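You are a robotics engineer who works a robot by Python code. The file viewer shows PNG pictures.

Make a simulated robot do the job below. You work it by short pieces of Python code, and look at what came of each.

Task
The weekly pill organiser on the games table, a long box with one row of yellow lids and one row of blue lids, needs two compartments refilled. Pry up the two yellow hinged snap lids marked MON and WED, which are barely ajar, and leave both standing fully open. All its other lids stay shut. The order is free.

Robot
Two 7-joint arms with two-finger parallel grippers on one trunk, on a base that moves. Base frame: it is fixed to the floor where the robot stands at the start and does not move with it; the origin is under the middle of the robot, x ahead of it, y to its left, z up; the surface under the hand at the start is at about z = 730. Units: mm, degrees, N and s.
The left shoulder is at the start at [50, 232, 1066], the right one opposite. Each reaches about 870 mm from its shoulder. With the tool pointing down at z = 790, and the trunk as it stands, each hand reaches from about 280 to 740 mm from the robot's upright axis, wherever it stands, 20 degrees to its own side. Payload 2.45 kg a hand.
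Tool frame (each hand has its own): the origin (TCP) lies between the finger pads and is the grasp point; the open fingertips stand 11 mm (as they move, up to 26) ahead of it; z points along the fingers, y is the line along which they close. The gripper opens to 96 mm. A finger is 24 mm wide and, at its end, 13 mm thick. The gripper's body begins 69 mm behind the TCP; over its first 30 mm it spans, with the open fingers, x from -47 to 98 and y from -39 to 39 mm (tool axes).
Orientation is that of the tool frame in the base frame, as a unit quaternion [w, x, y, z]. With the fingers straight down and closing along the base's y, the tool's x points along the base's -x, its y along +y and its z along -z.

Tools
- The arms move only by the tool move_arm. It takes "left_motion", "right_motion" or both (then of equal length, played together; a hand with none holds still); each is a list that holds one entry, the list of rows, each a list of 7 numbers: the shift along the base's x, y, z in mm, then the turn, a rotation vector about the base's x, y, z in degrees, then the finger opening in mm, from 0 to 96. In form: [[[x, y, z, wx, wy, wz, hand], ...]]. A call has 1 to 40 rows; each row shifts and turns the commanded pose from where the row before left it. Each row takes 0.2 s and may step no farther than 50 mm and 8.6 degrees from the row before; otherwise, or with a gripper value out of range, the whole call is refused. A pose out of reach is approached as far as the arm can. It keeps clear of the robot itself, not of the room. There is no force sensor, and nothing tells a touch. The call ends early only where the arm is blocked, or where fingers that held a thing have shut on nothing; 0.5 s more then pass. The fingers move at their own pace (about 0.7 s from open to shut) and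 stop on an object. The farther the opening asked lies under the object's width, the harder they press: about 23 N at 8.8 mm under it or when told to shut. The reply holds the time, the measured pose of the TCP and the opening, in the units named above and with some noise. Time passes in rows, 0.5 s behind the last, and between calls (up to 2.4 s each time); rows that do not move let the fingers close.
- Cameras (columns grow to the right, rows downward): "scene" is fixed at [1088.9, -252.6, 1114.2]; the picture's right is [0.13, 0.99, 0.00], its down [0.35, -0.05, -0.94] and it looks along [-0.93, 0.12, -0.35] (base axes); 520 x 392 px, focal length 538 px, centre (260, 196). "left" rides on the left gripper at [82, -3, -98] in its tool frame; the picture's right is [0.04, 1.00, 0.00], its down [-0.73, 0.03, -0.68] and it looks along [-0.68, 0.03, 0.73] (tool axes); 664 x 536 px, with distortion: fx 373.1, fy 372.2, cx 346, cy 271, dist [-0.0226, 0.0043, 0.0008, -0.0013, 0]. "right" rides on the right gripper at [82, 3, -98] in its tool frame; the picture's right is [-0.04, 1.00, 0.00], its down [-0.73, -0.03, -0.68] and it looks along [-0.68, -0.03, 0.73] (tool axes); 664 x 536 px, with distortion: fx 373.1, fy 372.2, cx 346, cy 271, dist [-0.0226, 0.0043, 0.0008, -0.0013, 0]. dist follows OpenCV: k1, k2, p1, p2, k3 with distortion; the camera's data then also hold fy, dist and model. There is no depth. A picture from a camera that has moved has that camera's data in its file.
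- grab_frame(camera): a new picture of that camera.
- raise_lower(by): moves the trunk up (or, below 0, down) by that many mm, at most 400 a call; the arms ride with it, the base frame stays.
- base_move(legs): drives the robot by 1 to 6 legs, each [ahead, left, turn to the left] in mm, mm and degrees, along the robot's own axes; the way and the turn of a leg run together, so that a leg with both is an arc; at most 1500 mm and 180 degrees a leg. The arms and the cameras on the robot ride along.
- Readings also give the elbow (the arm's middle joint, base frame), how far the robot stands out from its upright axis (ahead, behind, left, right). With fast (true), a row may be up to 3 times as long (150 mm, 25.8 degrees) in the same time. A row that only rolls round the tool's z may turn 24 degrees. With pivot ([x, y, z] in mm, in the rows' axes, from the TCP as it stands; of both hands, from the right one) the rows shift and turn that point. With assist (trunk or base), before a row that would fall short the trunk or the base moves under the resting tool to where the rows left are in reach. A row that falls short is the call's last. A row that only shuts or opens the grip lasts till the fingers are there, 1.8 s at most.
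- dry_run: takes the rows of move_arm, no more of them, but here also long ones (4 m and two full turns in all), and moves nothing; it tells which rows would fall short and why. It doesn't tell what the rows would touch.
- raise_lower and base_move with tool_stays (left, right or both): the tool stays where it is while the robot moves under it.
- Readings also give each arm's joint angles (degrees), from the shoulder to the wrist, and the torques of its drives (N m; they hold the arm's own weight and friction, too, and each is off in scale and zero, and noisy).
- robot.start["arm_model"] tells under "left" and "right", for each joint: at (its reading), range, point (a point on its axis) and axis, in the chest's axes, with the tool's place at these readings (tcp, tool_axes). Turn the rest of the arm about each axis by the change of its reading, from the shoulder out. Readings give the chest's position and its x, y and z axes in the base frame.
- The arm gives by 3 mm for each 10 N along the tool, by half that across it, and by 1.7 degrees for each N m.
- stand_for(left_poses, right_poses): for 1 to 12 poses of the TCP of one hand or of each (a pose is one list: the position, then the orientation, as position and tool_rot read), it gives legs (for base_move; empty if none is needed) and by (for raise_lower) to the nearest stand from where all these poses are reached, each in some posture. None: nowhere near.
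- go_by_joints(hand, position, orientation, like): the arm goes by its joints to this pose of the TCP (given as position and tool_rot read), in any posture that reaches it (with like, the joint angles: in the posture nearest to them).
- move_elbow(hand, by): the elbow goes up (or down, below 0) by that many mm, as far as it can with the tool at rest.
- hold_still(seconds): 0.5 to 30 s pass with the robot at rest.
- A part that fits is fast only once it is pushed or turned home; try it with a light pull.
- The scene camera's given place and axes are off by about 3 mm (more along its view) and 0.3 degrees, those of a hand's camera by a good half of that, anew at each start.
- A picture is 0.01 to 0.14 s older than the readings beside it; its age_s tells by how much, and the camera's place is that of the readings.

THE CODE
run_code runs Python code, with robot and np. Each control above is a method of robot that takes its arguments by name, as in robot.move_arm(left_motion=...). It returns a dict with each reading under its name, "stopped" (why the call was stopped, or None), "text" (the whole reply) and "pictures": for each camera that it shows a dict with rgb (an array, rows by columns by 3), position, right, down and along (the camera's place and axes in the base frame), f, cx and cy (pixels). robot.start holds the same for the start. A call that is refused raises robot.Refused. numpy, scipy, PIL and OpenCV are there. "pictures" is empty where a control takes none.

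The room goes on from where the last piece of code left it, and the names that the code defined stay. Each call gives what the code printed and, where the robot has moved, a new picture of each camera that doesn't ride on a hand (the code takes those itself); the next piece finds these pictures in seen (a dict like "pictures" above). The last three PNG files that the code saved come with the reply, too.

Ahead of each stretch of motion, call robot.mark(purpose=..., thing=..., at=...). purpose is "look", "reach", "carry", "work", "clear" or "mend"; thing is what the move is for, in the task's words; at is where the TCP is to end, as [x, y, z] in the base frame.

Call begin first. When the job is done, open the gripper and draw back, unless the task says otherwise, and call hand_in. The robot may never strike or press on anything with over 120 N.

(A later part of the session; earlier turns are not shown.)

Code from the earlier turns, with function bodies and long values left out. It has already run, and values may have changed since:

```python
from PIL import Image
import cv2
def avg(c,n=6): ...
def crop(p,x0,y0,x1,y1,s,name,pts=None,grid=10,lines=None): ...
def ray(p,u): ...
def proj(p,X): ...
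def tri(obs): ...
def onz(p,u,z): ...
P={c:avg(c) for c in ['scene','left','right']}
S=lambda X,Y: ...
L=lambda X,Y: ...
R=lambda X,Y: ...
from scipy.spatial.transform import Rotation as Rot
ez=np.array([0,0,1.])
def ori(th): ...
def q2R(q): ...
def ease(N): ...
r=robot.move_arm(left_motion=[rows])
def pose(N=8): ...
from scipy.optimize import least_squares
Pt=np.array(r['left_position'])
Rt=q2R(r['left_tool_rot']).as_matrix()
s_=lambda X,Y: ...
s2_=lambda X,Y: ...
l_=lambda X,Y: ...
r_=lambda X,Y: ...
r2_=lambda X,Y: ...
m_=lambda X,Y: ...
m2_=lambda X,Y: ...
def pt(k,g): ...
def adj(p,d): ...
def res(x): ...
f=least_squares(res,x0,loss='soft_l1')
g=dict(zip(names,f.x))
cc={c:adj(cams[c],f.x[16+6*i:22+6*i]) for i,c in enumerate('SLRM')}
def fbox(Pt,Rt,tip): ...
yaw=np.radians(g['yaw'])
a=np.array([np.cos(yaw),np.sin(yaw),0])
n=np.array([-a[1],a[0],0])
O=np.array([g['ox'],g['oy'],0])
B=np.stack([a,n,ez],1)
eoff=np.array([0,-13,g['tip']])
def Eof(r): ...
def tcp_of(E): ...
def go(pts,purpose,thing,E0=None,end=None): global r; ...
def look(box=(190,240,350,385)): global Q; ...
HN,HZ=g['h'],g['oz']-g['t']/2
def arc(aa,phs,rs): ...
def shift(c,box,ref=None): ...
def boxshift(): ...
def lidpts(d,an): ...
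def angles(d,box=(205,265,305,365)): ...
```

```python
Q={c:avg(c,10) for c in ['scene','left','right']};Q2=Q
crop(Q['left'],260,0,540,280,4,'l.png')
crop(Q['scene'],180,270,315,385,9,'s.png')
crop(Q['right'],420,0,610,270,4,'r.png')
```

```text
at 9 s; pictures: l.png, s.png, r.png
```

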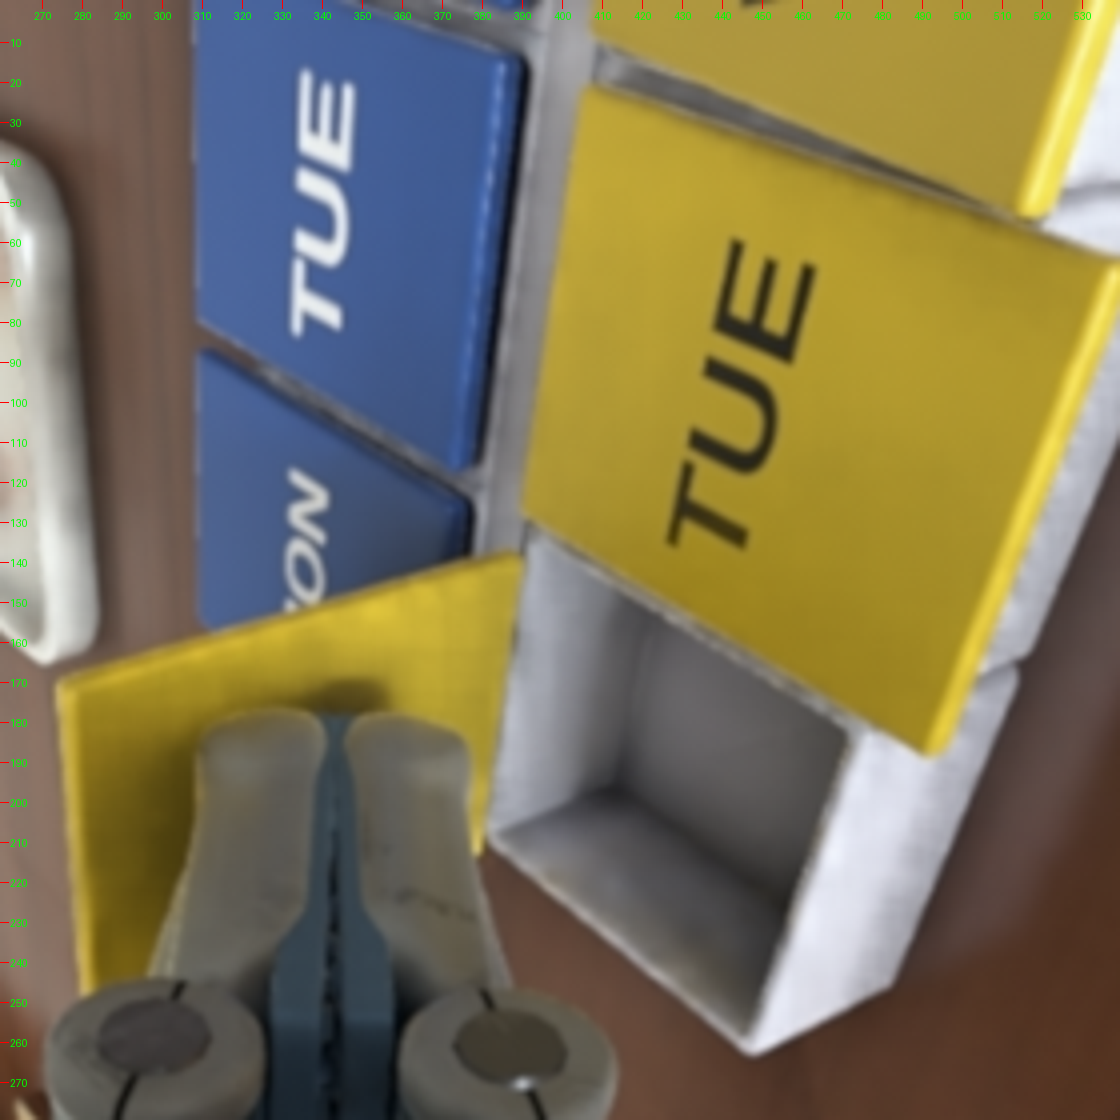

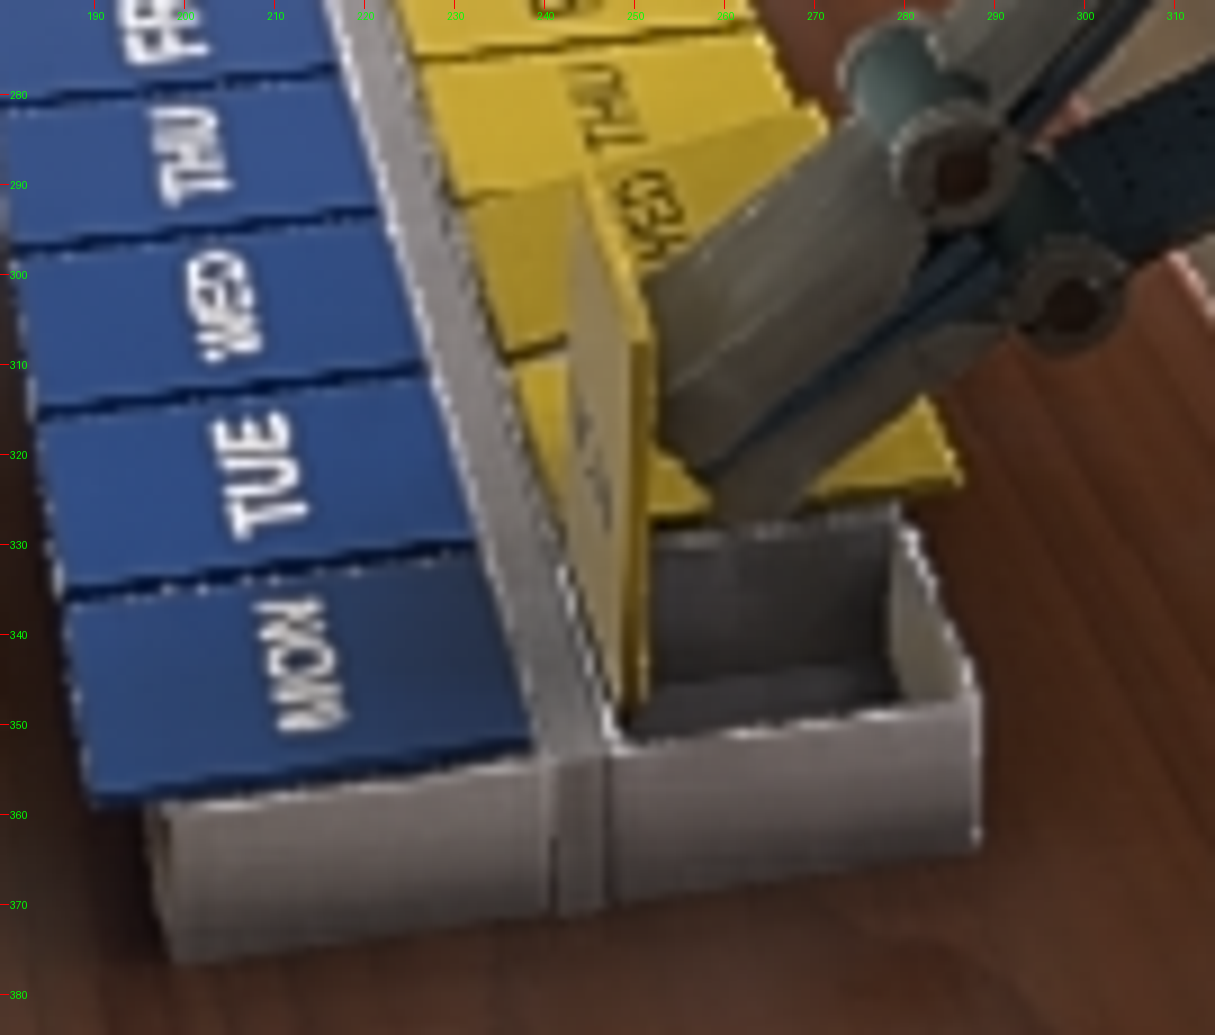

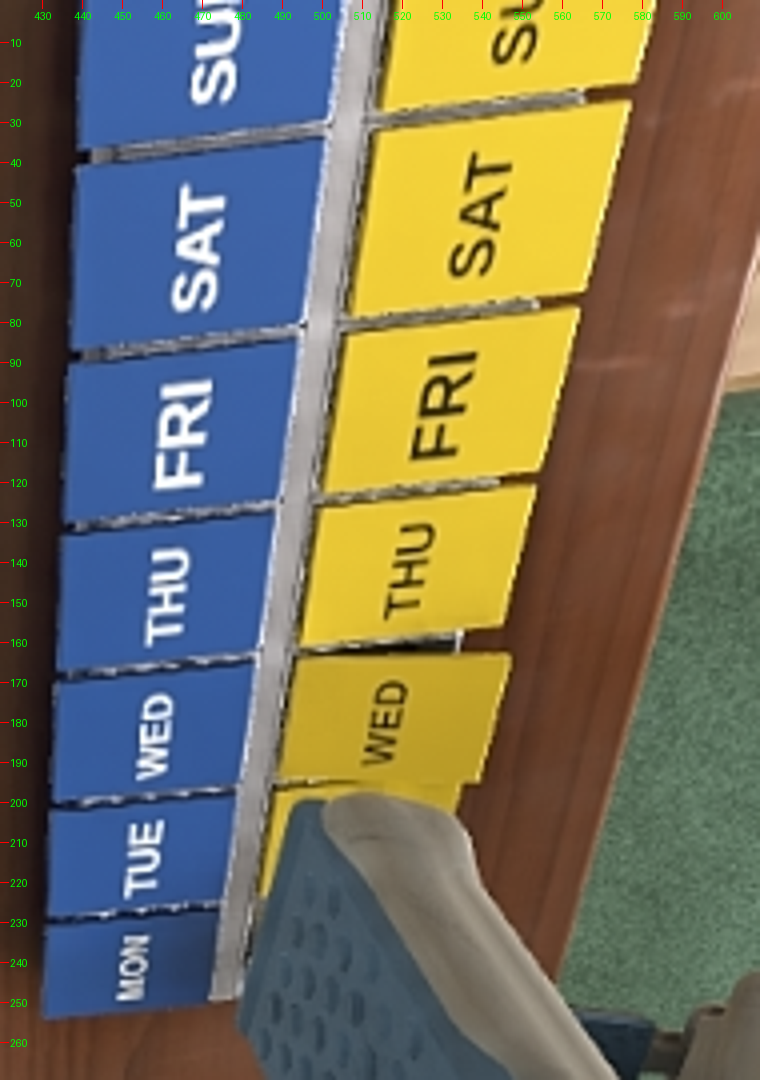

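```python
m3_=lambda X,Y:('M',np.array([260+X/4-.5,Y/4-.5]))
OB2=[(('lid',-1,0,1,1,0),[s_(90,795),r_(44,1019)]),
(('lid',-1,0,1,0,0),[s_(531,738)]),
(('lid',-1,0,-1,1,0),[s_(66,604),r_(48,925),m3_(198,348)]),
(('lid',-1,1,1,1,0),[m3_(197,319)]),
(('lid',-1,1,-1,1,0),[s_(38,424),r_(51,810)]),
(('lid',-1,2,-1,1,0),[s_(12,262),r_(56,683)]),
(('lid',-1,3,-1,1,0),[r_(62,536)]),
(('lid',-1,5,-1,1,0),[r_(78,167)]),
(('lid',1,5,-1,1,0),[r_(632,101)]),
(('lid',1,2,-1,0,0),[s_(463,207),r_(297,658)]),
(('lid',1,2,1,0,0),[s_(511,347),r_(277,782),m3_(592,42)]),
(('lid',1,2,-1,1,0),[s_(815,102),r_(512,654)]),
(('lid',1,2,1,1,0),[r_(479,781),m3_(1020,218)]),
(('lid',1,1,1,1,0),[m3_(925,760),s_(961,474)]),
(('lid',1,1,-1,0,0),[m3_(583,85)]),
(('lid',1,1,1,0,0),[m3_(520,513)]),
(('lid',1,3,-1,1,0),[r_(536,485)]),
(('wall',0,1),[s_(980,848),m3_(892,985)]),
(('wall',0,0),[s_(981,698),m3_(750,1058)]),
(('wall',1,1),[m3_(1026,660)]),
]
Pt0,Rt0=Pt,Rt
Pt=np.array(r['left_position']);Rt=q2R(r['left_tool_rot']).as_matrix()
dM=f.x[34:40]
def res2(x):
    g2=dict(g);g2['ox'],g2['oy'],g2['yaw']=x[:3]
    c2={'S':cc['S'],'R':cc['R'],'M':adj(Q2['left'],dM+x[3:])}
    o=[]
    for k,obs in OB2:
        for c,u in obs:o+=list((proj(c2[c],pt(k,g2))-u)/.6)
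    return np.r_[o,x[3:]/np.array([.7]*3+[.15]*3)]
f2=least_squares(res2,np.r_[g['ox'],g['oy']-8,5,np.zeros(6)],loss='soft_l1');print(f2.x.round(2),np.sqrt(np.mean(f2.fun**2))*.6)
cM=adj(Q2['left'],dM+f2.x[3:])
y2=np.radians(f2.x[2]);a2=np.array([np.cos(y2),np.sin(y2),0]);n2=np.array([-a2[1],a2[0],0])
def lineang(p,u,v,a_=None):
    a_=a2 if a_ is None else a_;n_=np.array([-a_[1],a_[0],0])
    d=np.cross(np.cross(ray(p,u)[1],ray(p,v)[1]),a_);return np.degrees(np.arctan2(d[2],d@n_))%180
print('hand',lineang(cM,m3_(70,677)[1],m3_(500,553)[1]),'closed TUE',lineang(cM,m3_(520,513)[1],m3_(920,755)[1]))
print('scene',lineang(cc['S'],s_(642,345)[1],s_(633,700)[1]),'wall',lineang(cc['S'],s_(981,700)[1],s_(979,845)[1]))
im=Q2['scene']['rgb'].astype(float)
for v in range(310,348,4):print(v,im[v,246:256,2].astype(int))
```

```text
[ 6.0185e+02 -2.1272e+02  4.6800e+00  1.7300e+00  8.0000e-02  1.3100e+00
  7.0000e-02 -3.0000e-02  9.0000e-02] 0.4415665533101378
hand 88.37801452135591 closed TUE 179.95278722065999
scene 88.1318581702027 wall 90.21687646580426
310 [86 86 85 86 28 25 38 20 36 45]
314 [87 85 85 85 23 22 37 13 23 32]
318 [92 85 84 79 24 26 18  8 23 32]
322 [76 87 87 72 21 13 32 40 43 48]
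326 [92 63 91 65 18 20 57 58 59 54]
330 [83 80 80 58 21 41 31 49 60 68]
334 [80 79 76 41 20 46 33 46 54 54]
338 [84 78 80 25 20 41 32 44 51 49]
342 [56 92 84 17 15 65 22 27 35 36]
346 [110  45 116  27  15  70  30  37  49  51]
at 9 s; pictures: none, as the robot has not moved
```

```python
g_old=dict(g);dy=f2.x[2]-g['yaw']
g['ox'],g['oy'],g['yaw']=f2.x[:3]
a,n=a2,n2;O=np.array([g['ox'],g['oy'],0]);B=np.stack([a,n,ez],1)
E=Eof(r);print(E)
AW=-2*g['pitch']-1
way=np.array([(-1,12,792.4),(-5,26,792.4),(-16,44,791),(-34,60,785),(-54,69,775),(-71,71,764),(-79,67,757),(AW,60,754.6),(AW,53,754.5),(AW,49.8,754.5)])
fr=np.array([0,.1,.3,.55,.8,1,1,1,1,1])
tc=np.array([O+B@w_-Rot.from_euler('z',dy*k,degrees=True).apply(Rt@eoff) for w_,k in zip(way,fr)])
d=np.diff(np.vstack([Pt,tc]),axis=0);dr=np.diff(np.r_[0,fr])*dy
robot.mark(purpose='reach',thing='yellow WED lid',at=tc[-1].round(1).tolist())
r=robot.move_arm(left_motion=[[list(v)+[0,0,float(k),0] for v,k in zip(d,dr)]])
Rt=q2R(r['left_tool_rot']).as_matrix()
print(r['stopped'],Eof(r))
look();boxshift()
```

```text
[1.27597132e-01 6.23243299e+00 7.92351842e+02]
None [-81.35713423  50.50510142 756.04961097]
Traceback (most recent call last):
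  File "code13", line 15, in <module>
    look();boxshift()
           ~~~~~~~~^^
  File "code10", line 8, in boxshift
    def boxshift(): print('box shift px: MON end',shift('scene',(195,333,228,372)),'SUN end',shift('scene',(168,238,205,262)))
                                                  ~~~~~^^^^^^^^^^^^^^^^^^^^^^^^^^^
  File "code10", line 6, in shift
    _,W=cv2.findTransformECC(A[y0:y1,x0:x1].copy(),Bq,W,cv2.MOTION_TRANSLATION,(3,100,1e-6),None,3)
        ~~~~~~~~~~~~~~~~~~~~^^^^^^^^^^^^^^^^^^^^^^^^^^^^^^^^^^^^^^^^^^^^^^^^^^^^^^^^^^^^^^^^^^^^^^^
cv2.error: OpenCV(4.12.0) /io/opencv/modules/video/src/ecc.cpp:589: error: (-7:Iterations do not converge) The algorithm stopped before its convergence. The correlation is going to be minimized. Images may be uncorrelated or non-overlapped in function 'findTransformECC'
at 11 s; pictures: scene, s.png, l.png, r.png
```

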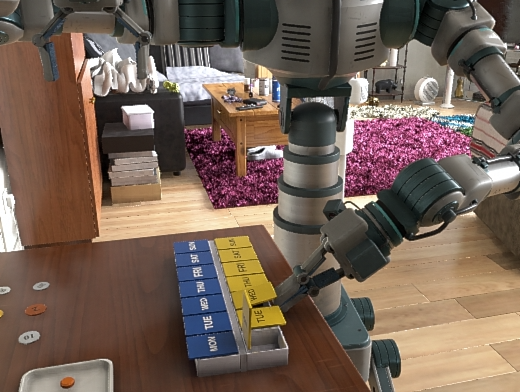

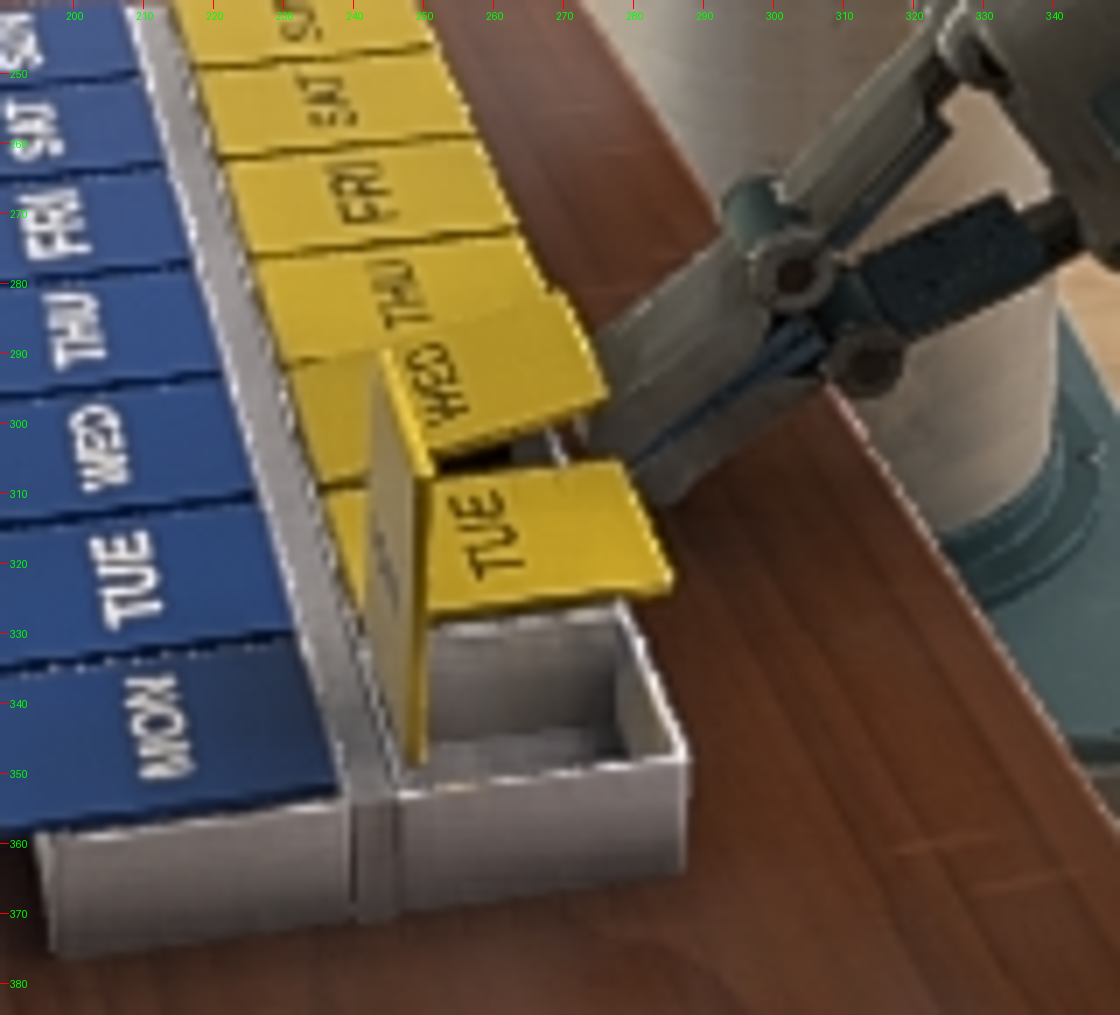

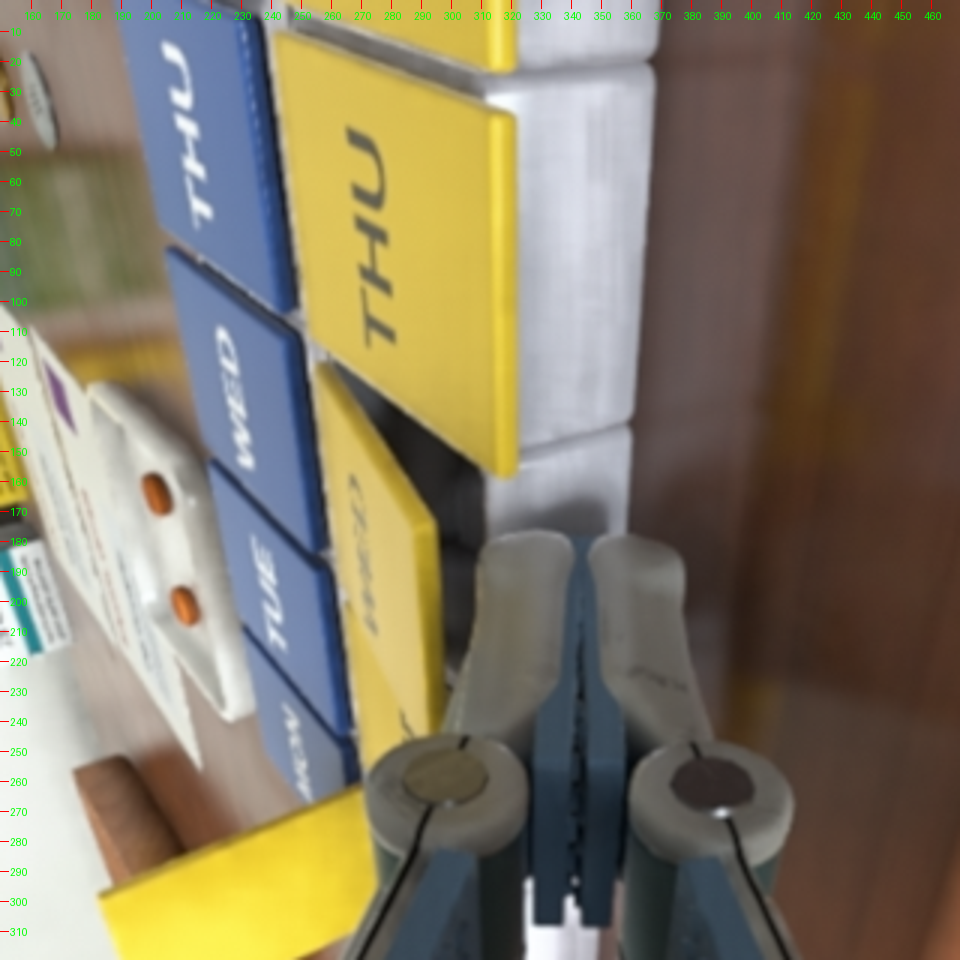

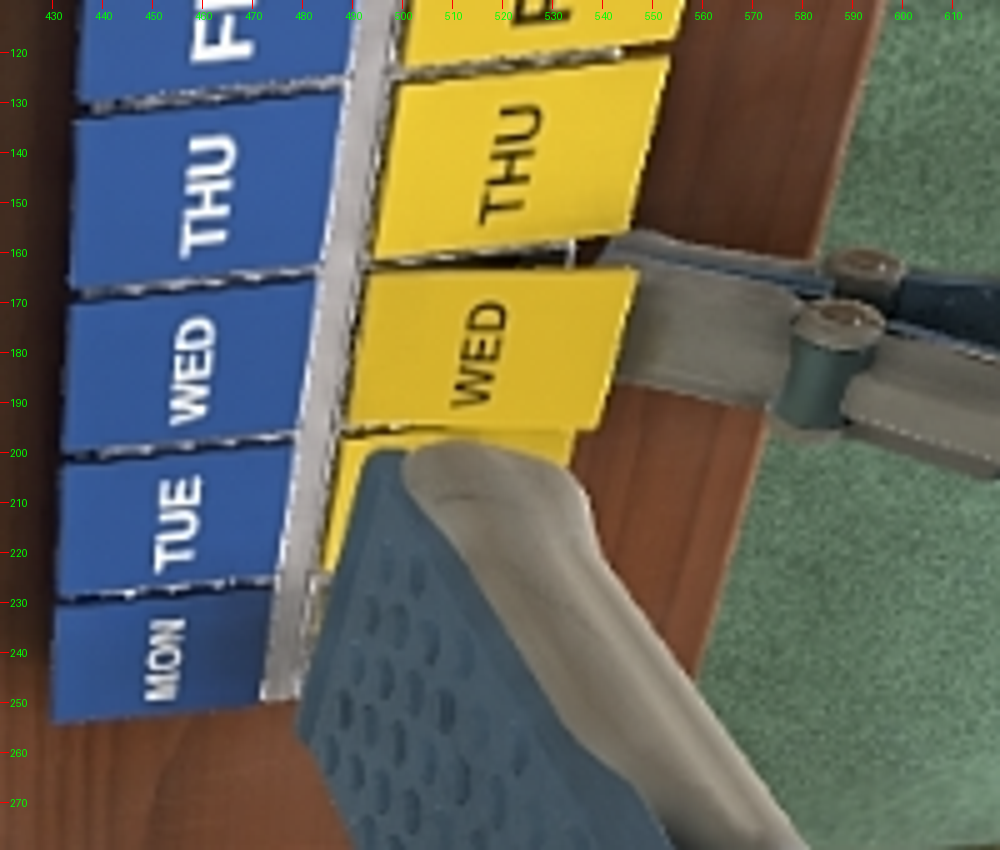

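```python
Q3=Q
def boxshift(ref):
    for nm,c,b in [('MON end','scene',(186,333,225,372)),('SUN end','scene',(168,238,205,262)),('right','right',(425,120,480,205))]:
        try: print(nm,shift(c,b,ref))
        except Exception as e: print(nm,'no fit')
go(arc(AW,[10,16,23,31,40,49,58,67,76,84,90,94],[42.3,41.3,41,41,41,41,41,41,41,40.6,40.2,39.8]),'work','yellow WED lid',E0=(AW,50.4,755.7))
look();boxshift(Q3)
crop(Q['left'],200,0,540,340,3,'l.png')
crop(Q['scene'],180,240,315,385,8,'s.png')
```

```text
stopped None E [-82.2   3.1 791. ] want [-81.2   3.  791.8] [517.5, -187.9, 795.0] [0.018, -0.034, 0.886, -0.462] [15.16, -4.72, 10.67, 5.31, 0.35, 1.57, 0.11]
MON end [-4.44  0.29]
SUN end [-0.86 -0.17]
right [-3.24 -0.16]
at 14 s; pictures: scene, r.png, l.png, s.png
```

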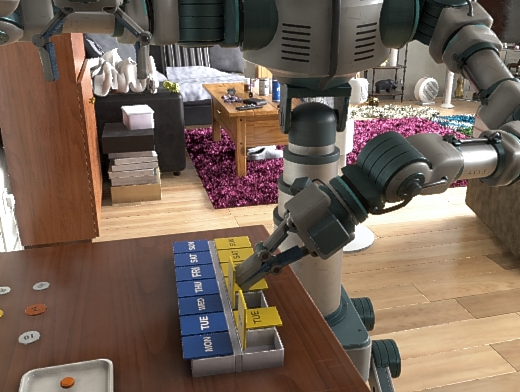

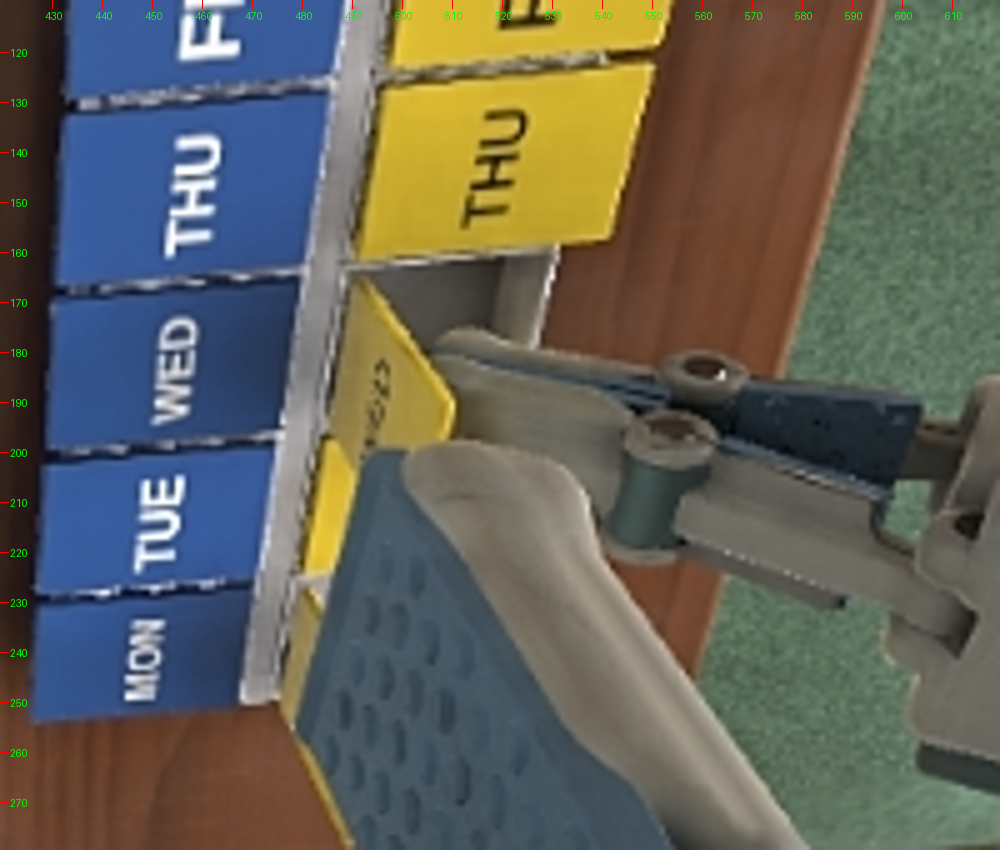

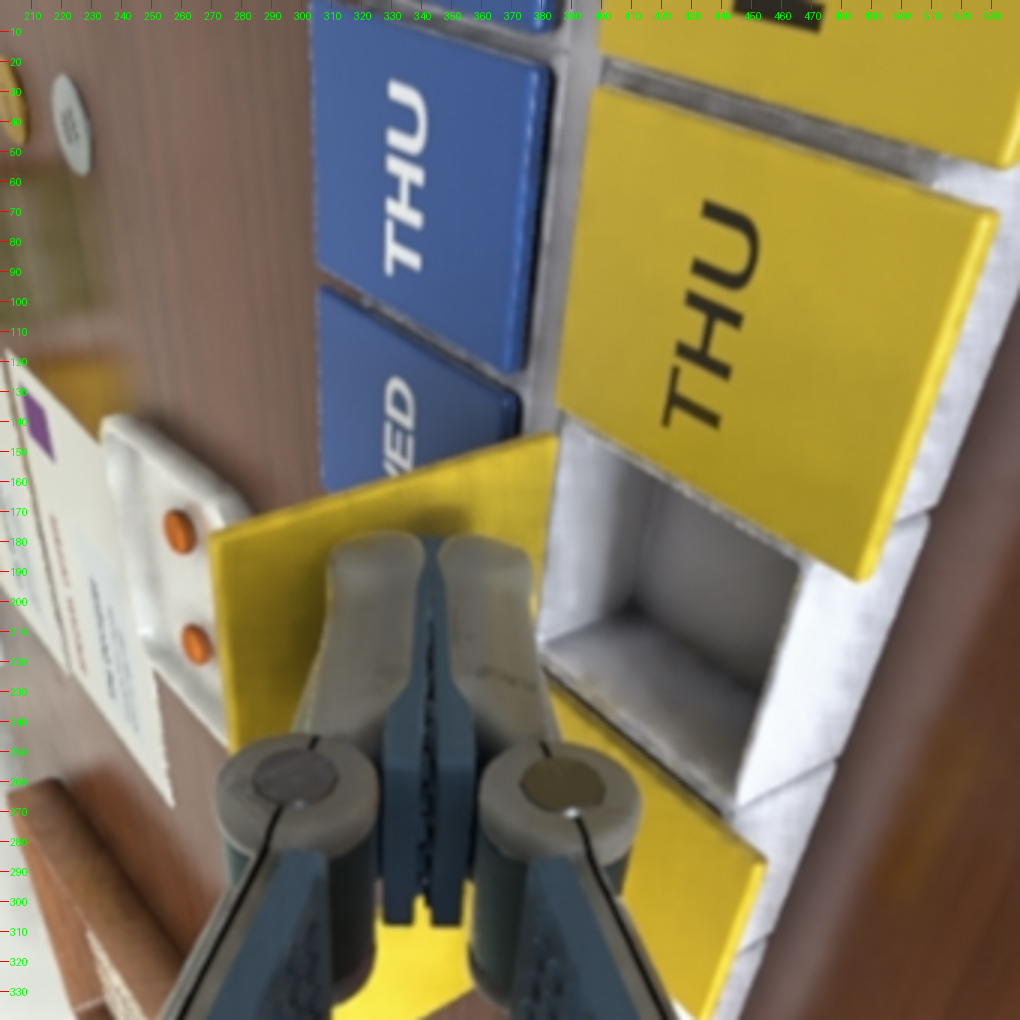

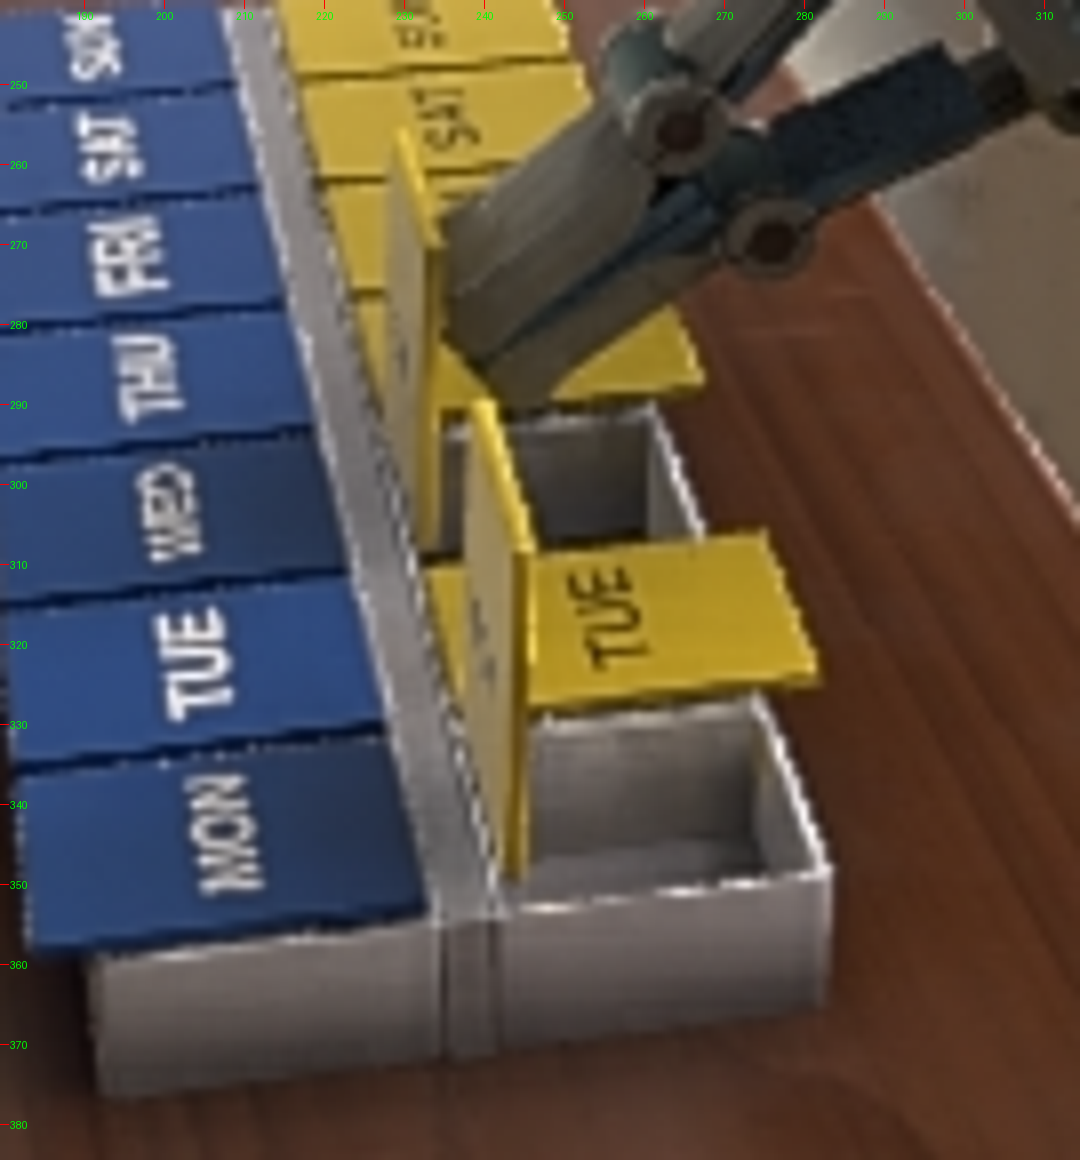

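```python
y3=np.radians(g['yaw']-.9);a3=np.array([np.cos(y3),np.sin(y3),0])
u8=lambda X,Y:np.array([180+X/8-.5,240+Y/8-.5]);u3=lambda X,Y:np.array([200+X/3-.5,Y/3-.5])
cM=adj(Q['left'],dM)
print('WED scene',lineang(cc['S'],u8(435,252),u8(428,545),a3),'MON scene',lineang(cc['S'],u8(522,555),u8(515,875),a3))
print('WED hand',lineang(cM,u3(215,534),u3(545,433),a3),'THU shut',lineang(cM,u3(556,403),u3(853,580),a3))
```

```text
WED scene 87.52803746975448 MON scene 88.07909758510108
WED hand 87.47425129186635 THU shut 0.7496406015381569
at 14 s; pictures: none, as the robot has not moved
```

```python
Q4=Q
D=n*110+ez*120
w=ease(8);c=np.cumsum(w);op=np.clip((c-.35)/.55,0,1)*96
robot.mark(purpose='clear',thing='yellow WED lid',at=(np.array(r['left_position'])+D).round(1).tolist())
r=robot.move_arm(left_motion=[[list(D*k)+[0,0,0,float(o)] for k,o in zip(w,op)]])
print(r['text'])
look();boxshift(Q4)
crop(Q['scene'],160,225,315,385,7,'s.png')
Image.fromarray(Q['left']['rgb']).save('l.png')
Image.fromarray(Q['right']['rgb']).save('r.png')
```

```text
time_s: 15.8
left_position: [510.9, -78.3, 915.4]
left_tool_rot: [0.019, -0.035, 0.887, -0.461]
left_opening: 95.7
left_joint angles: [74.8, 26.7, -64.7, 101.7, 89.3, -55.0, 69.0]
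left_joint torques: [15.12, -1.2, 11.66, 3.5, 0.55, 1.56, 0.13]
left_elbow: [347.8, 364.0, 953.0]
right_position: [396.6, -366.0, 1017.8]
right_tool_rot: [-0.001, 0.0, 1.0, 0.002]
right_opening: 95.9
right_joint angles: [100.7, 72.4, -63.4, 116.2, -75.6, 115.3, -132.7]
right_joint torques: [11.58, 0.24, 7.52, -2.11, -0.07, -0.19, -0.18]
right_elbow: [178.9, -551.2, 1086.7]
left joints allow a turn about the tool's z of: [240.0, -100.0]
trunk travel left (down, up): [-236.0, 331.0]
robot x, y, heading: [2.1, 1.7, -0.1]
stands out: [551.0, 276.0, 434.0, 628.0]
chest position: [35.4, -2.1, 1067.9]
chest axes: [[0.9892, 0.0003, -0.1464], [0.0, 1.0, 0.0019], [0.1464, -0.0019, 0.9892]]
MON end [-0.55  0.04]
SUN end [-0.03 -0.02]
right [-0.39  0.04]
at 16 s; pictures: scene, s.png, l.png, r.png
```

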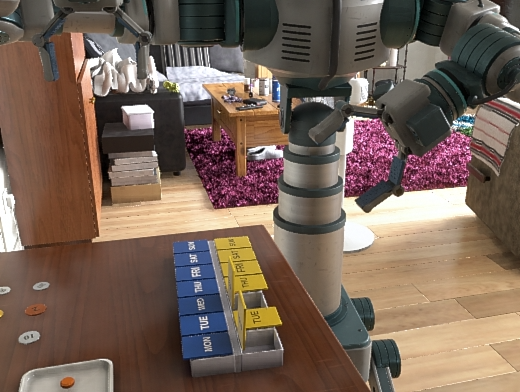

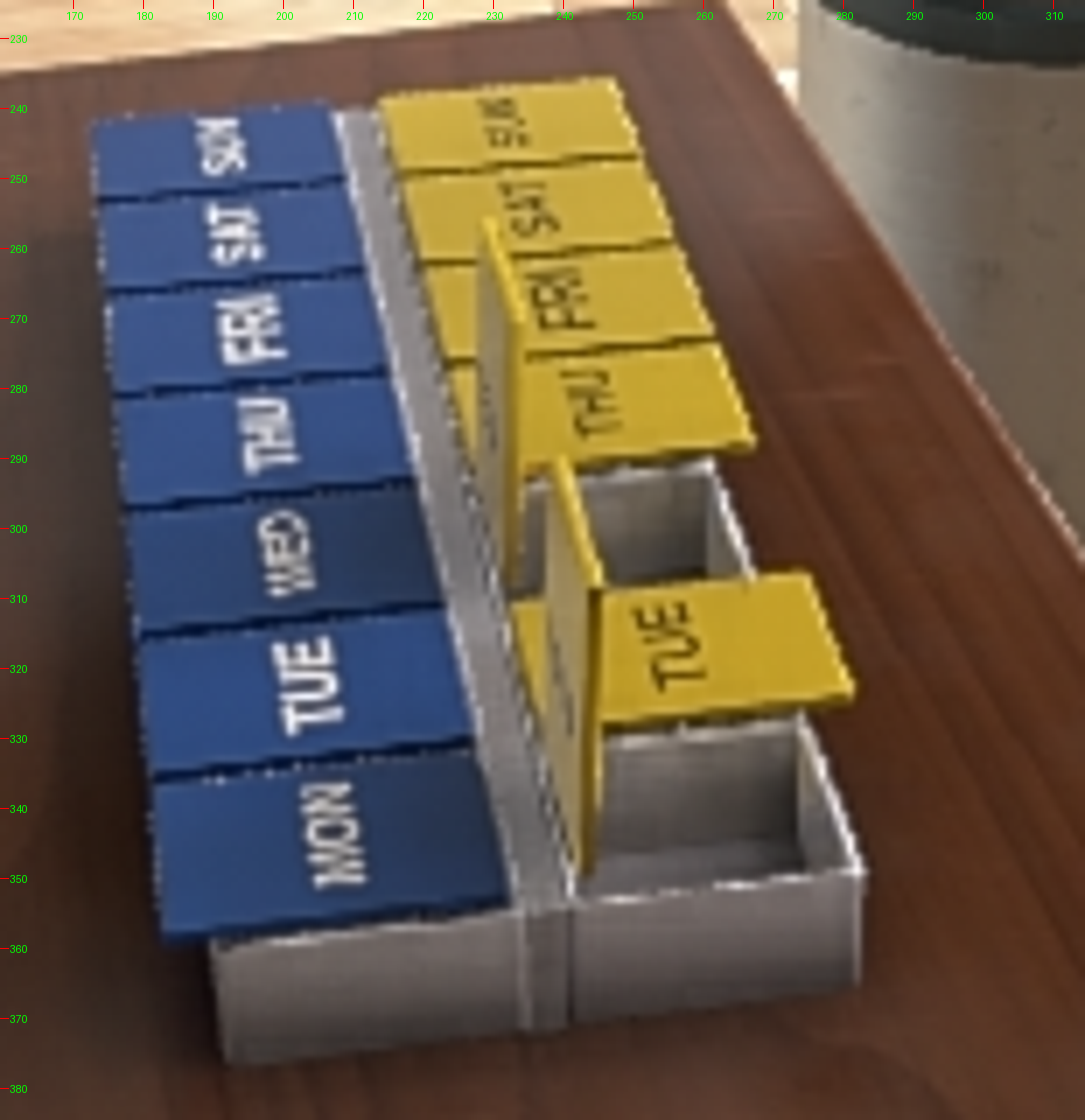

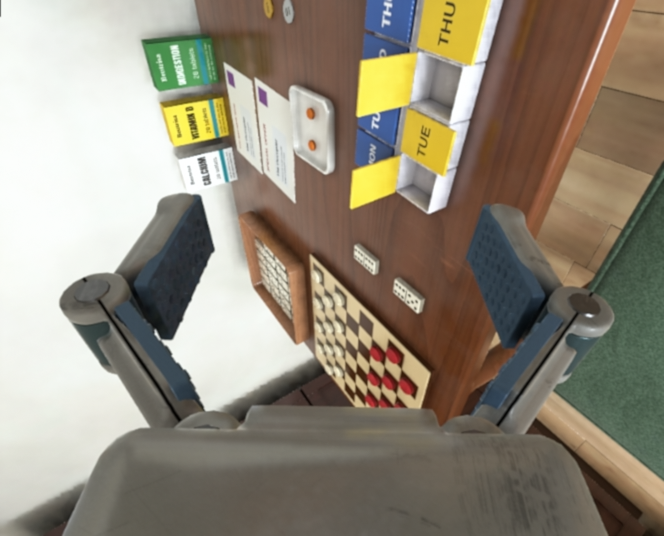

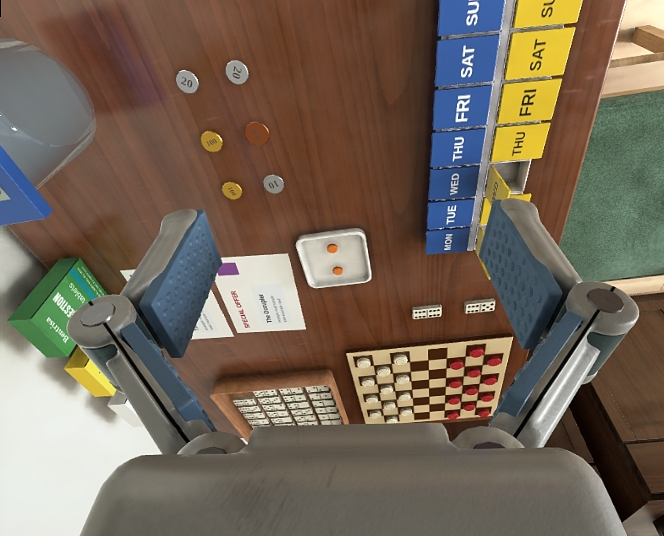

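Request:
hand_in()

```text
Handed in.
```

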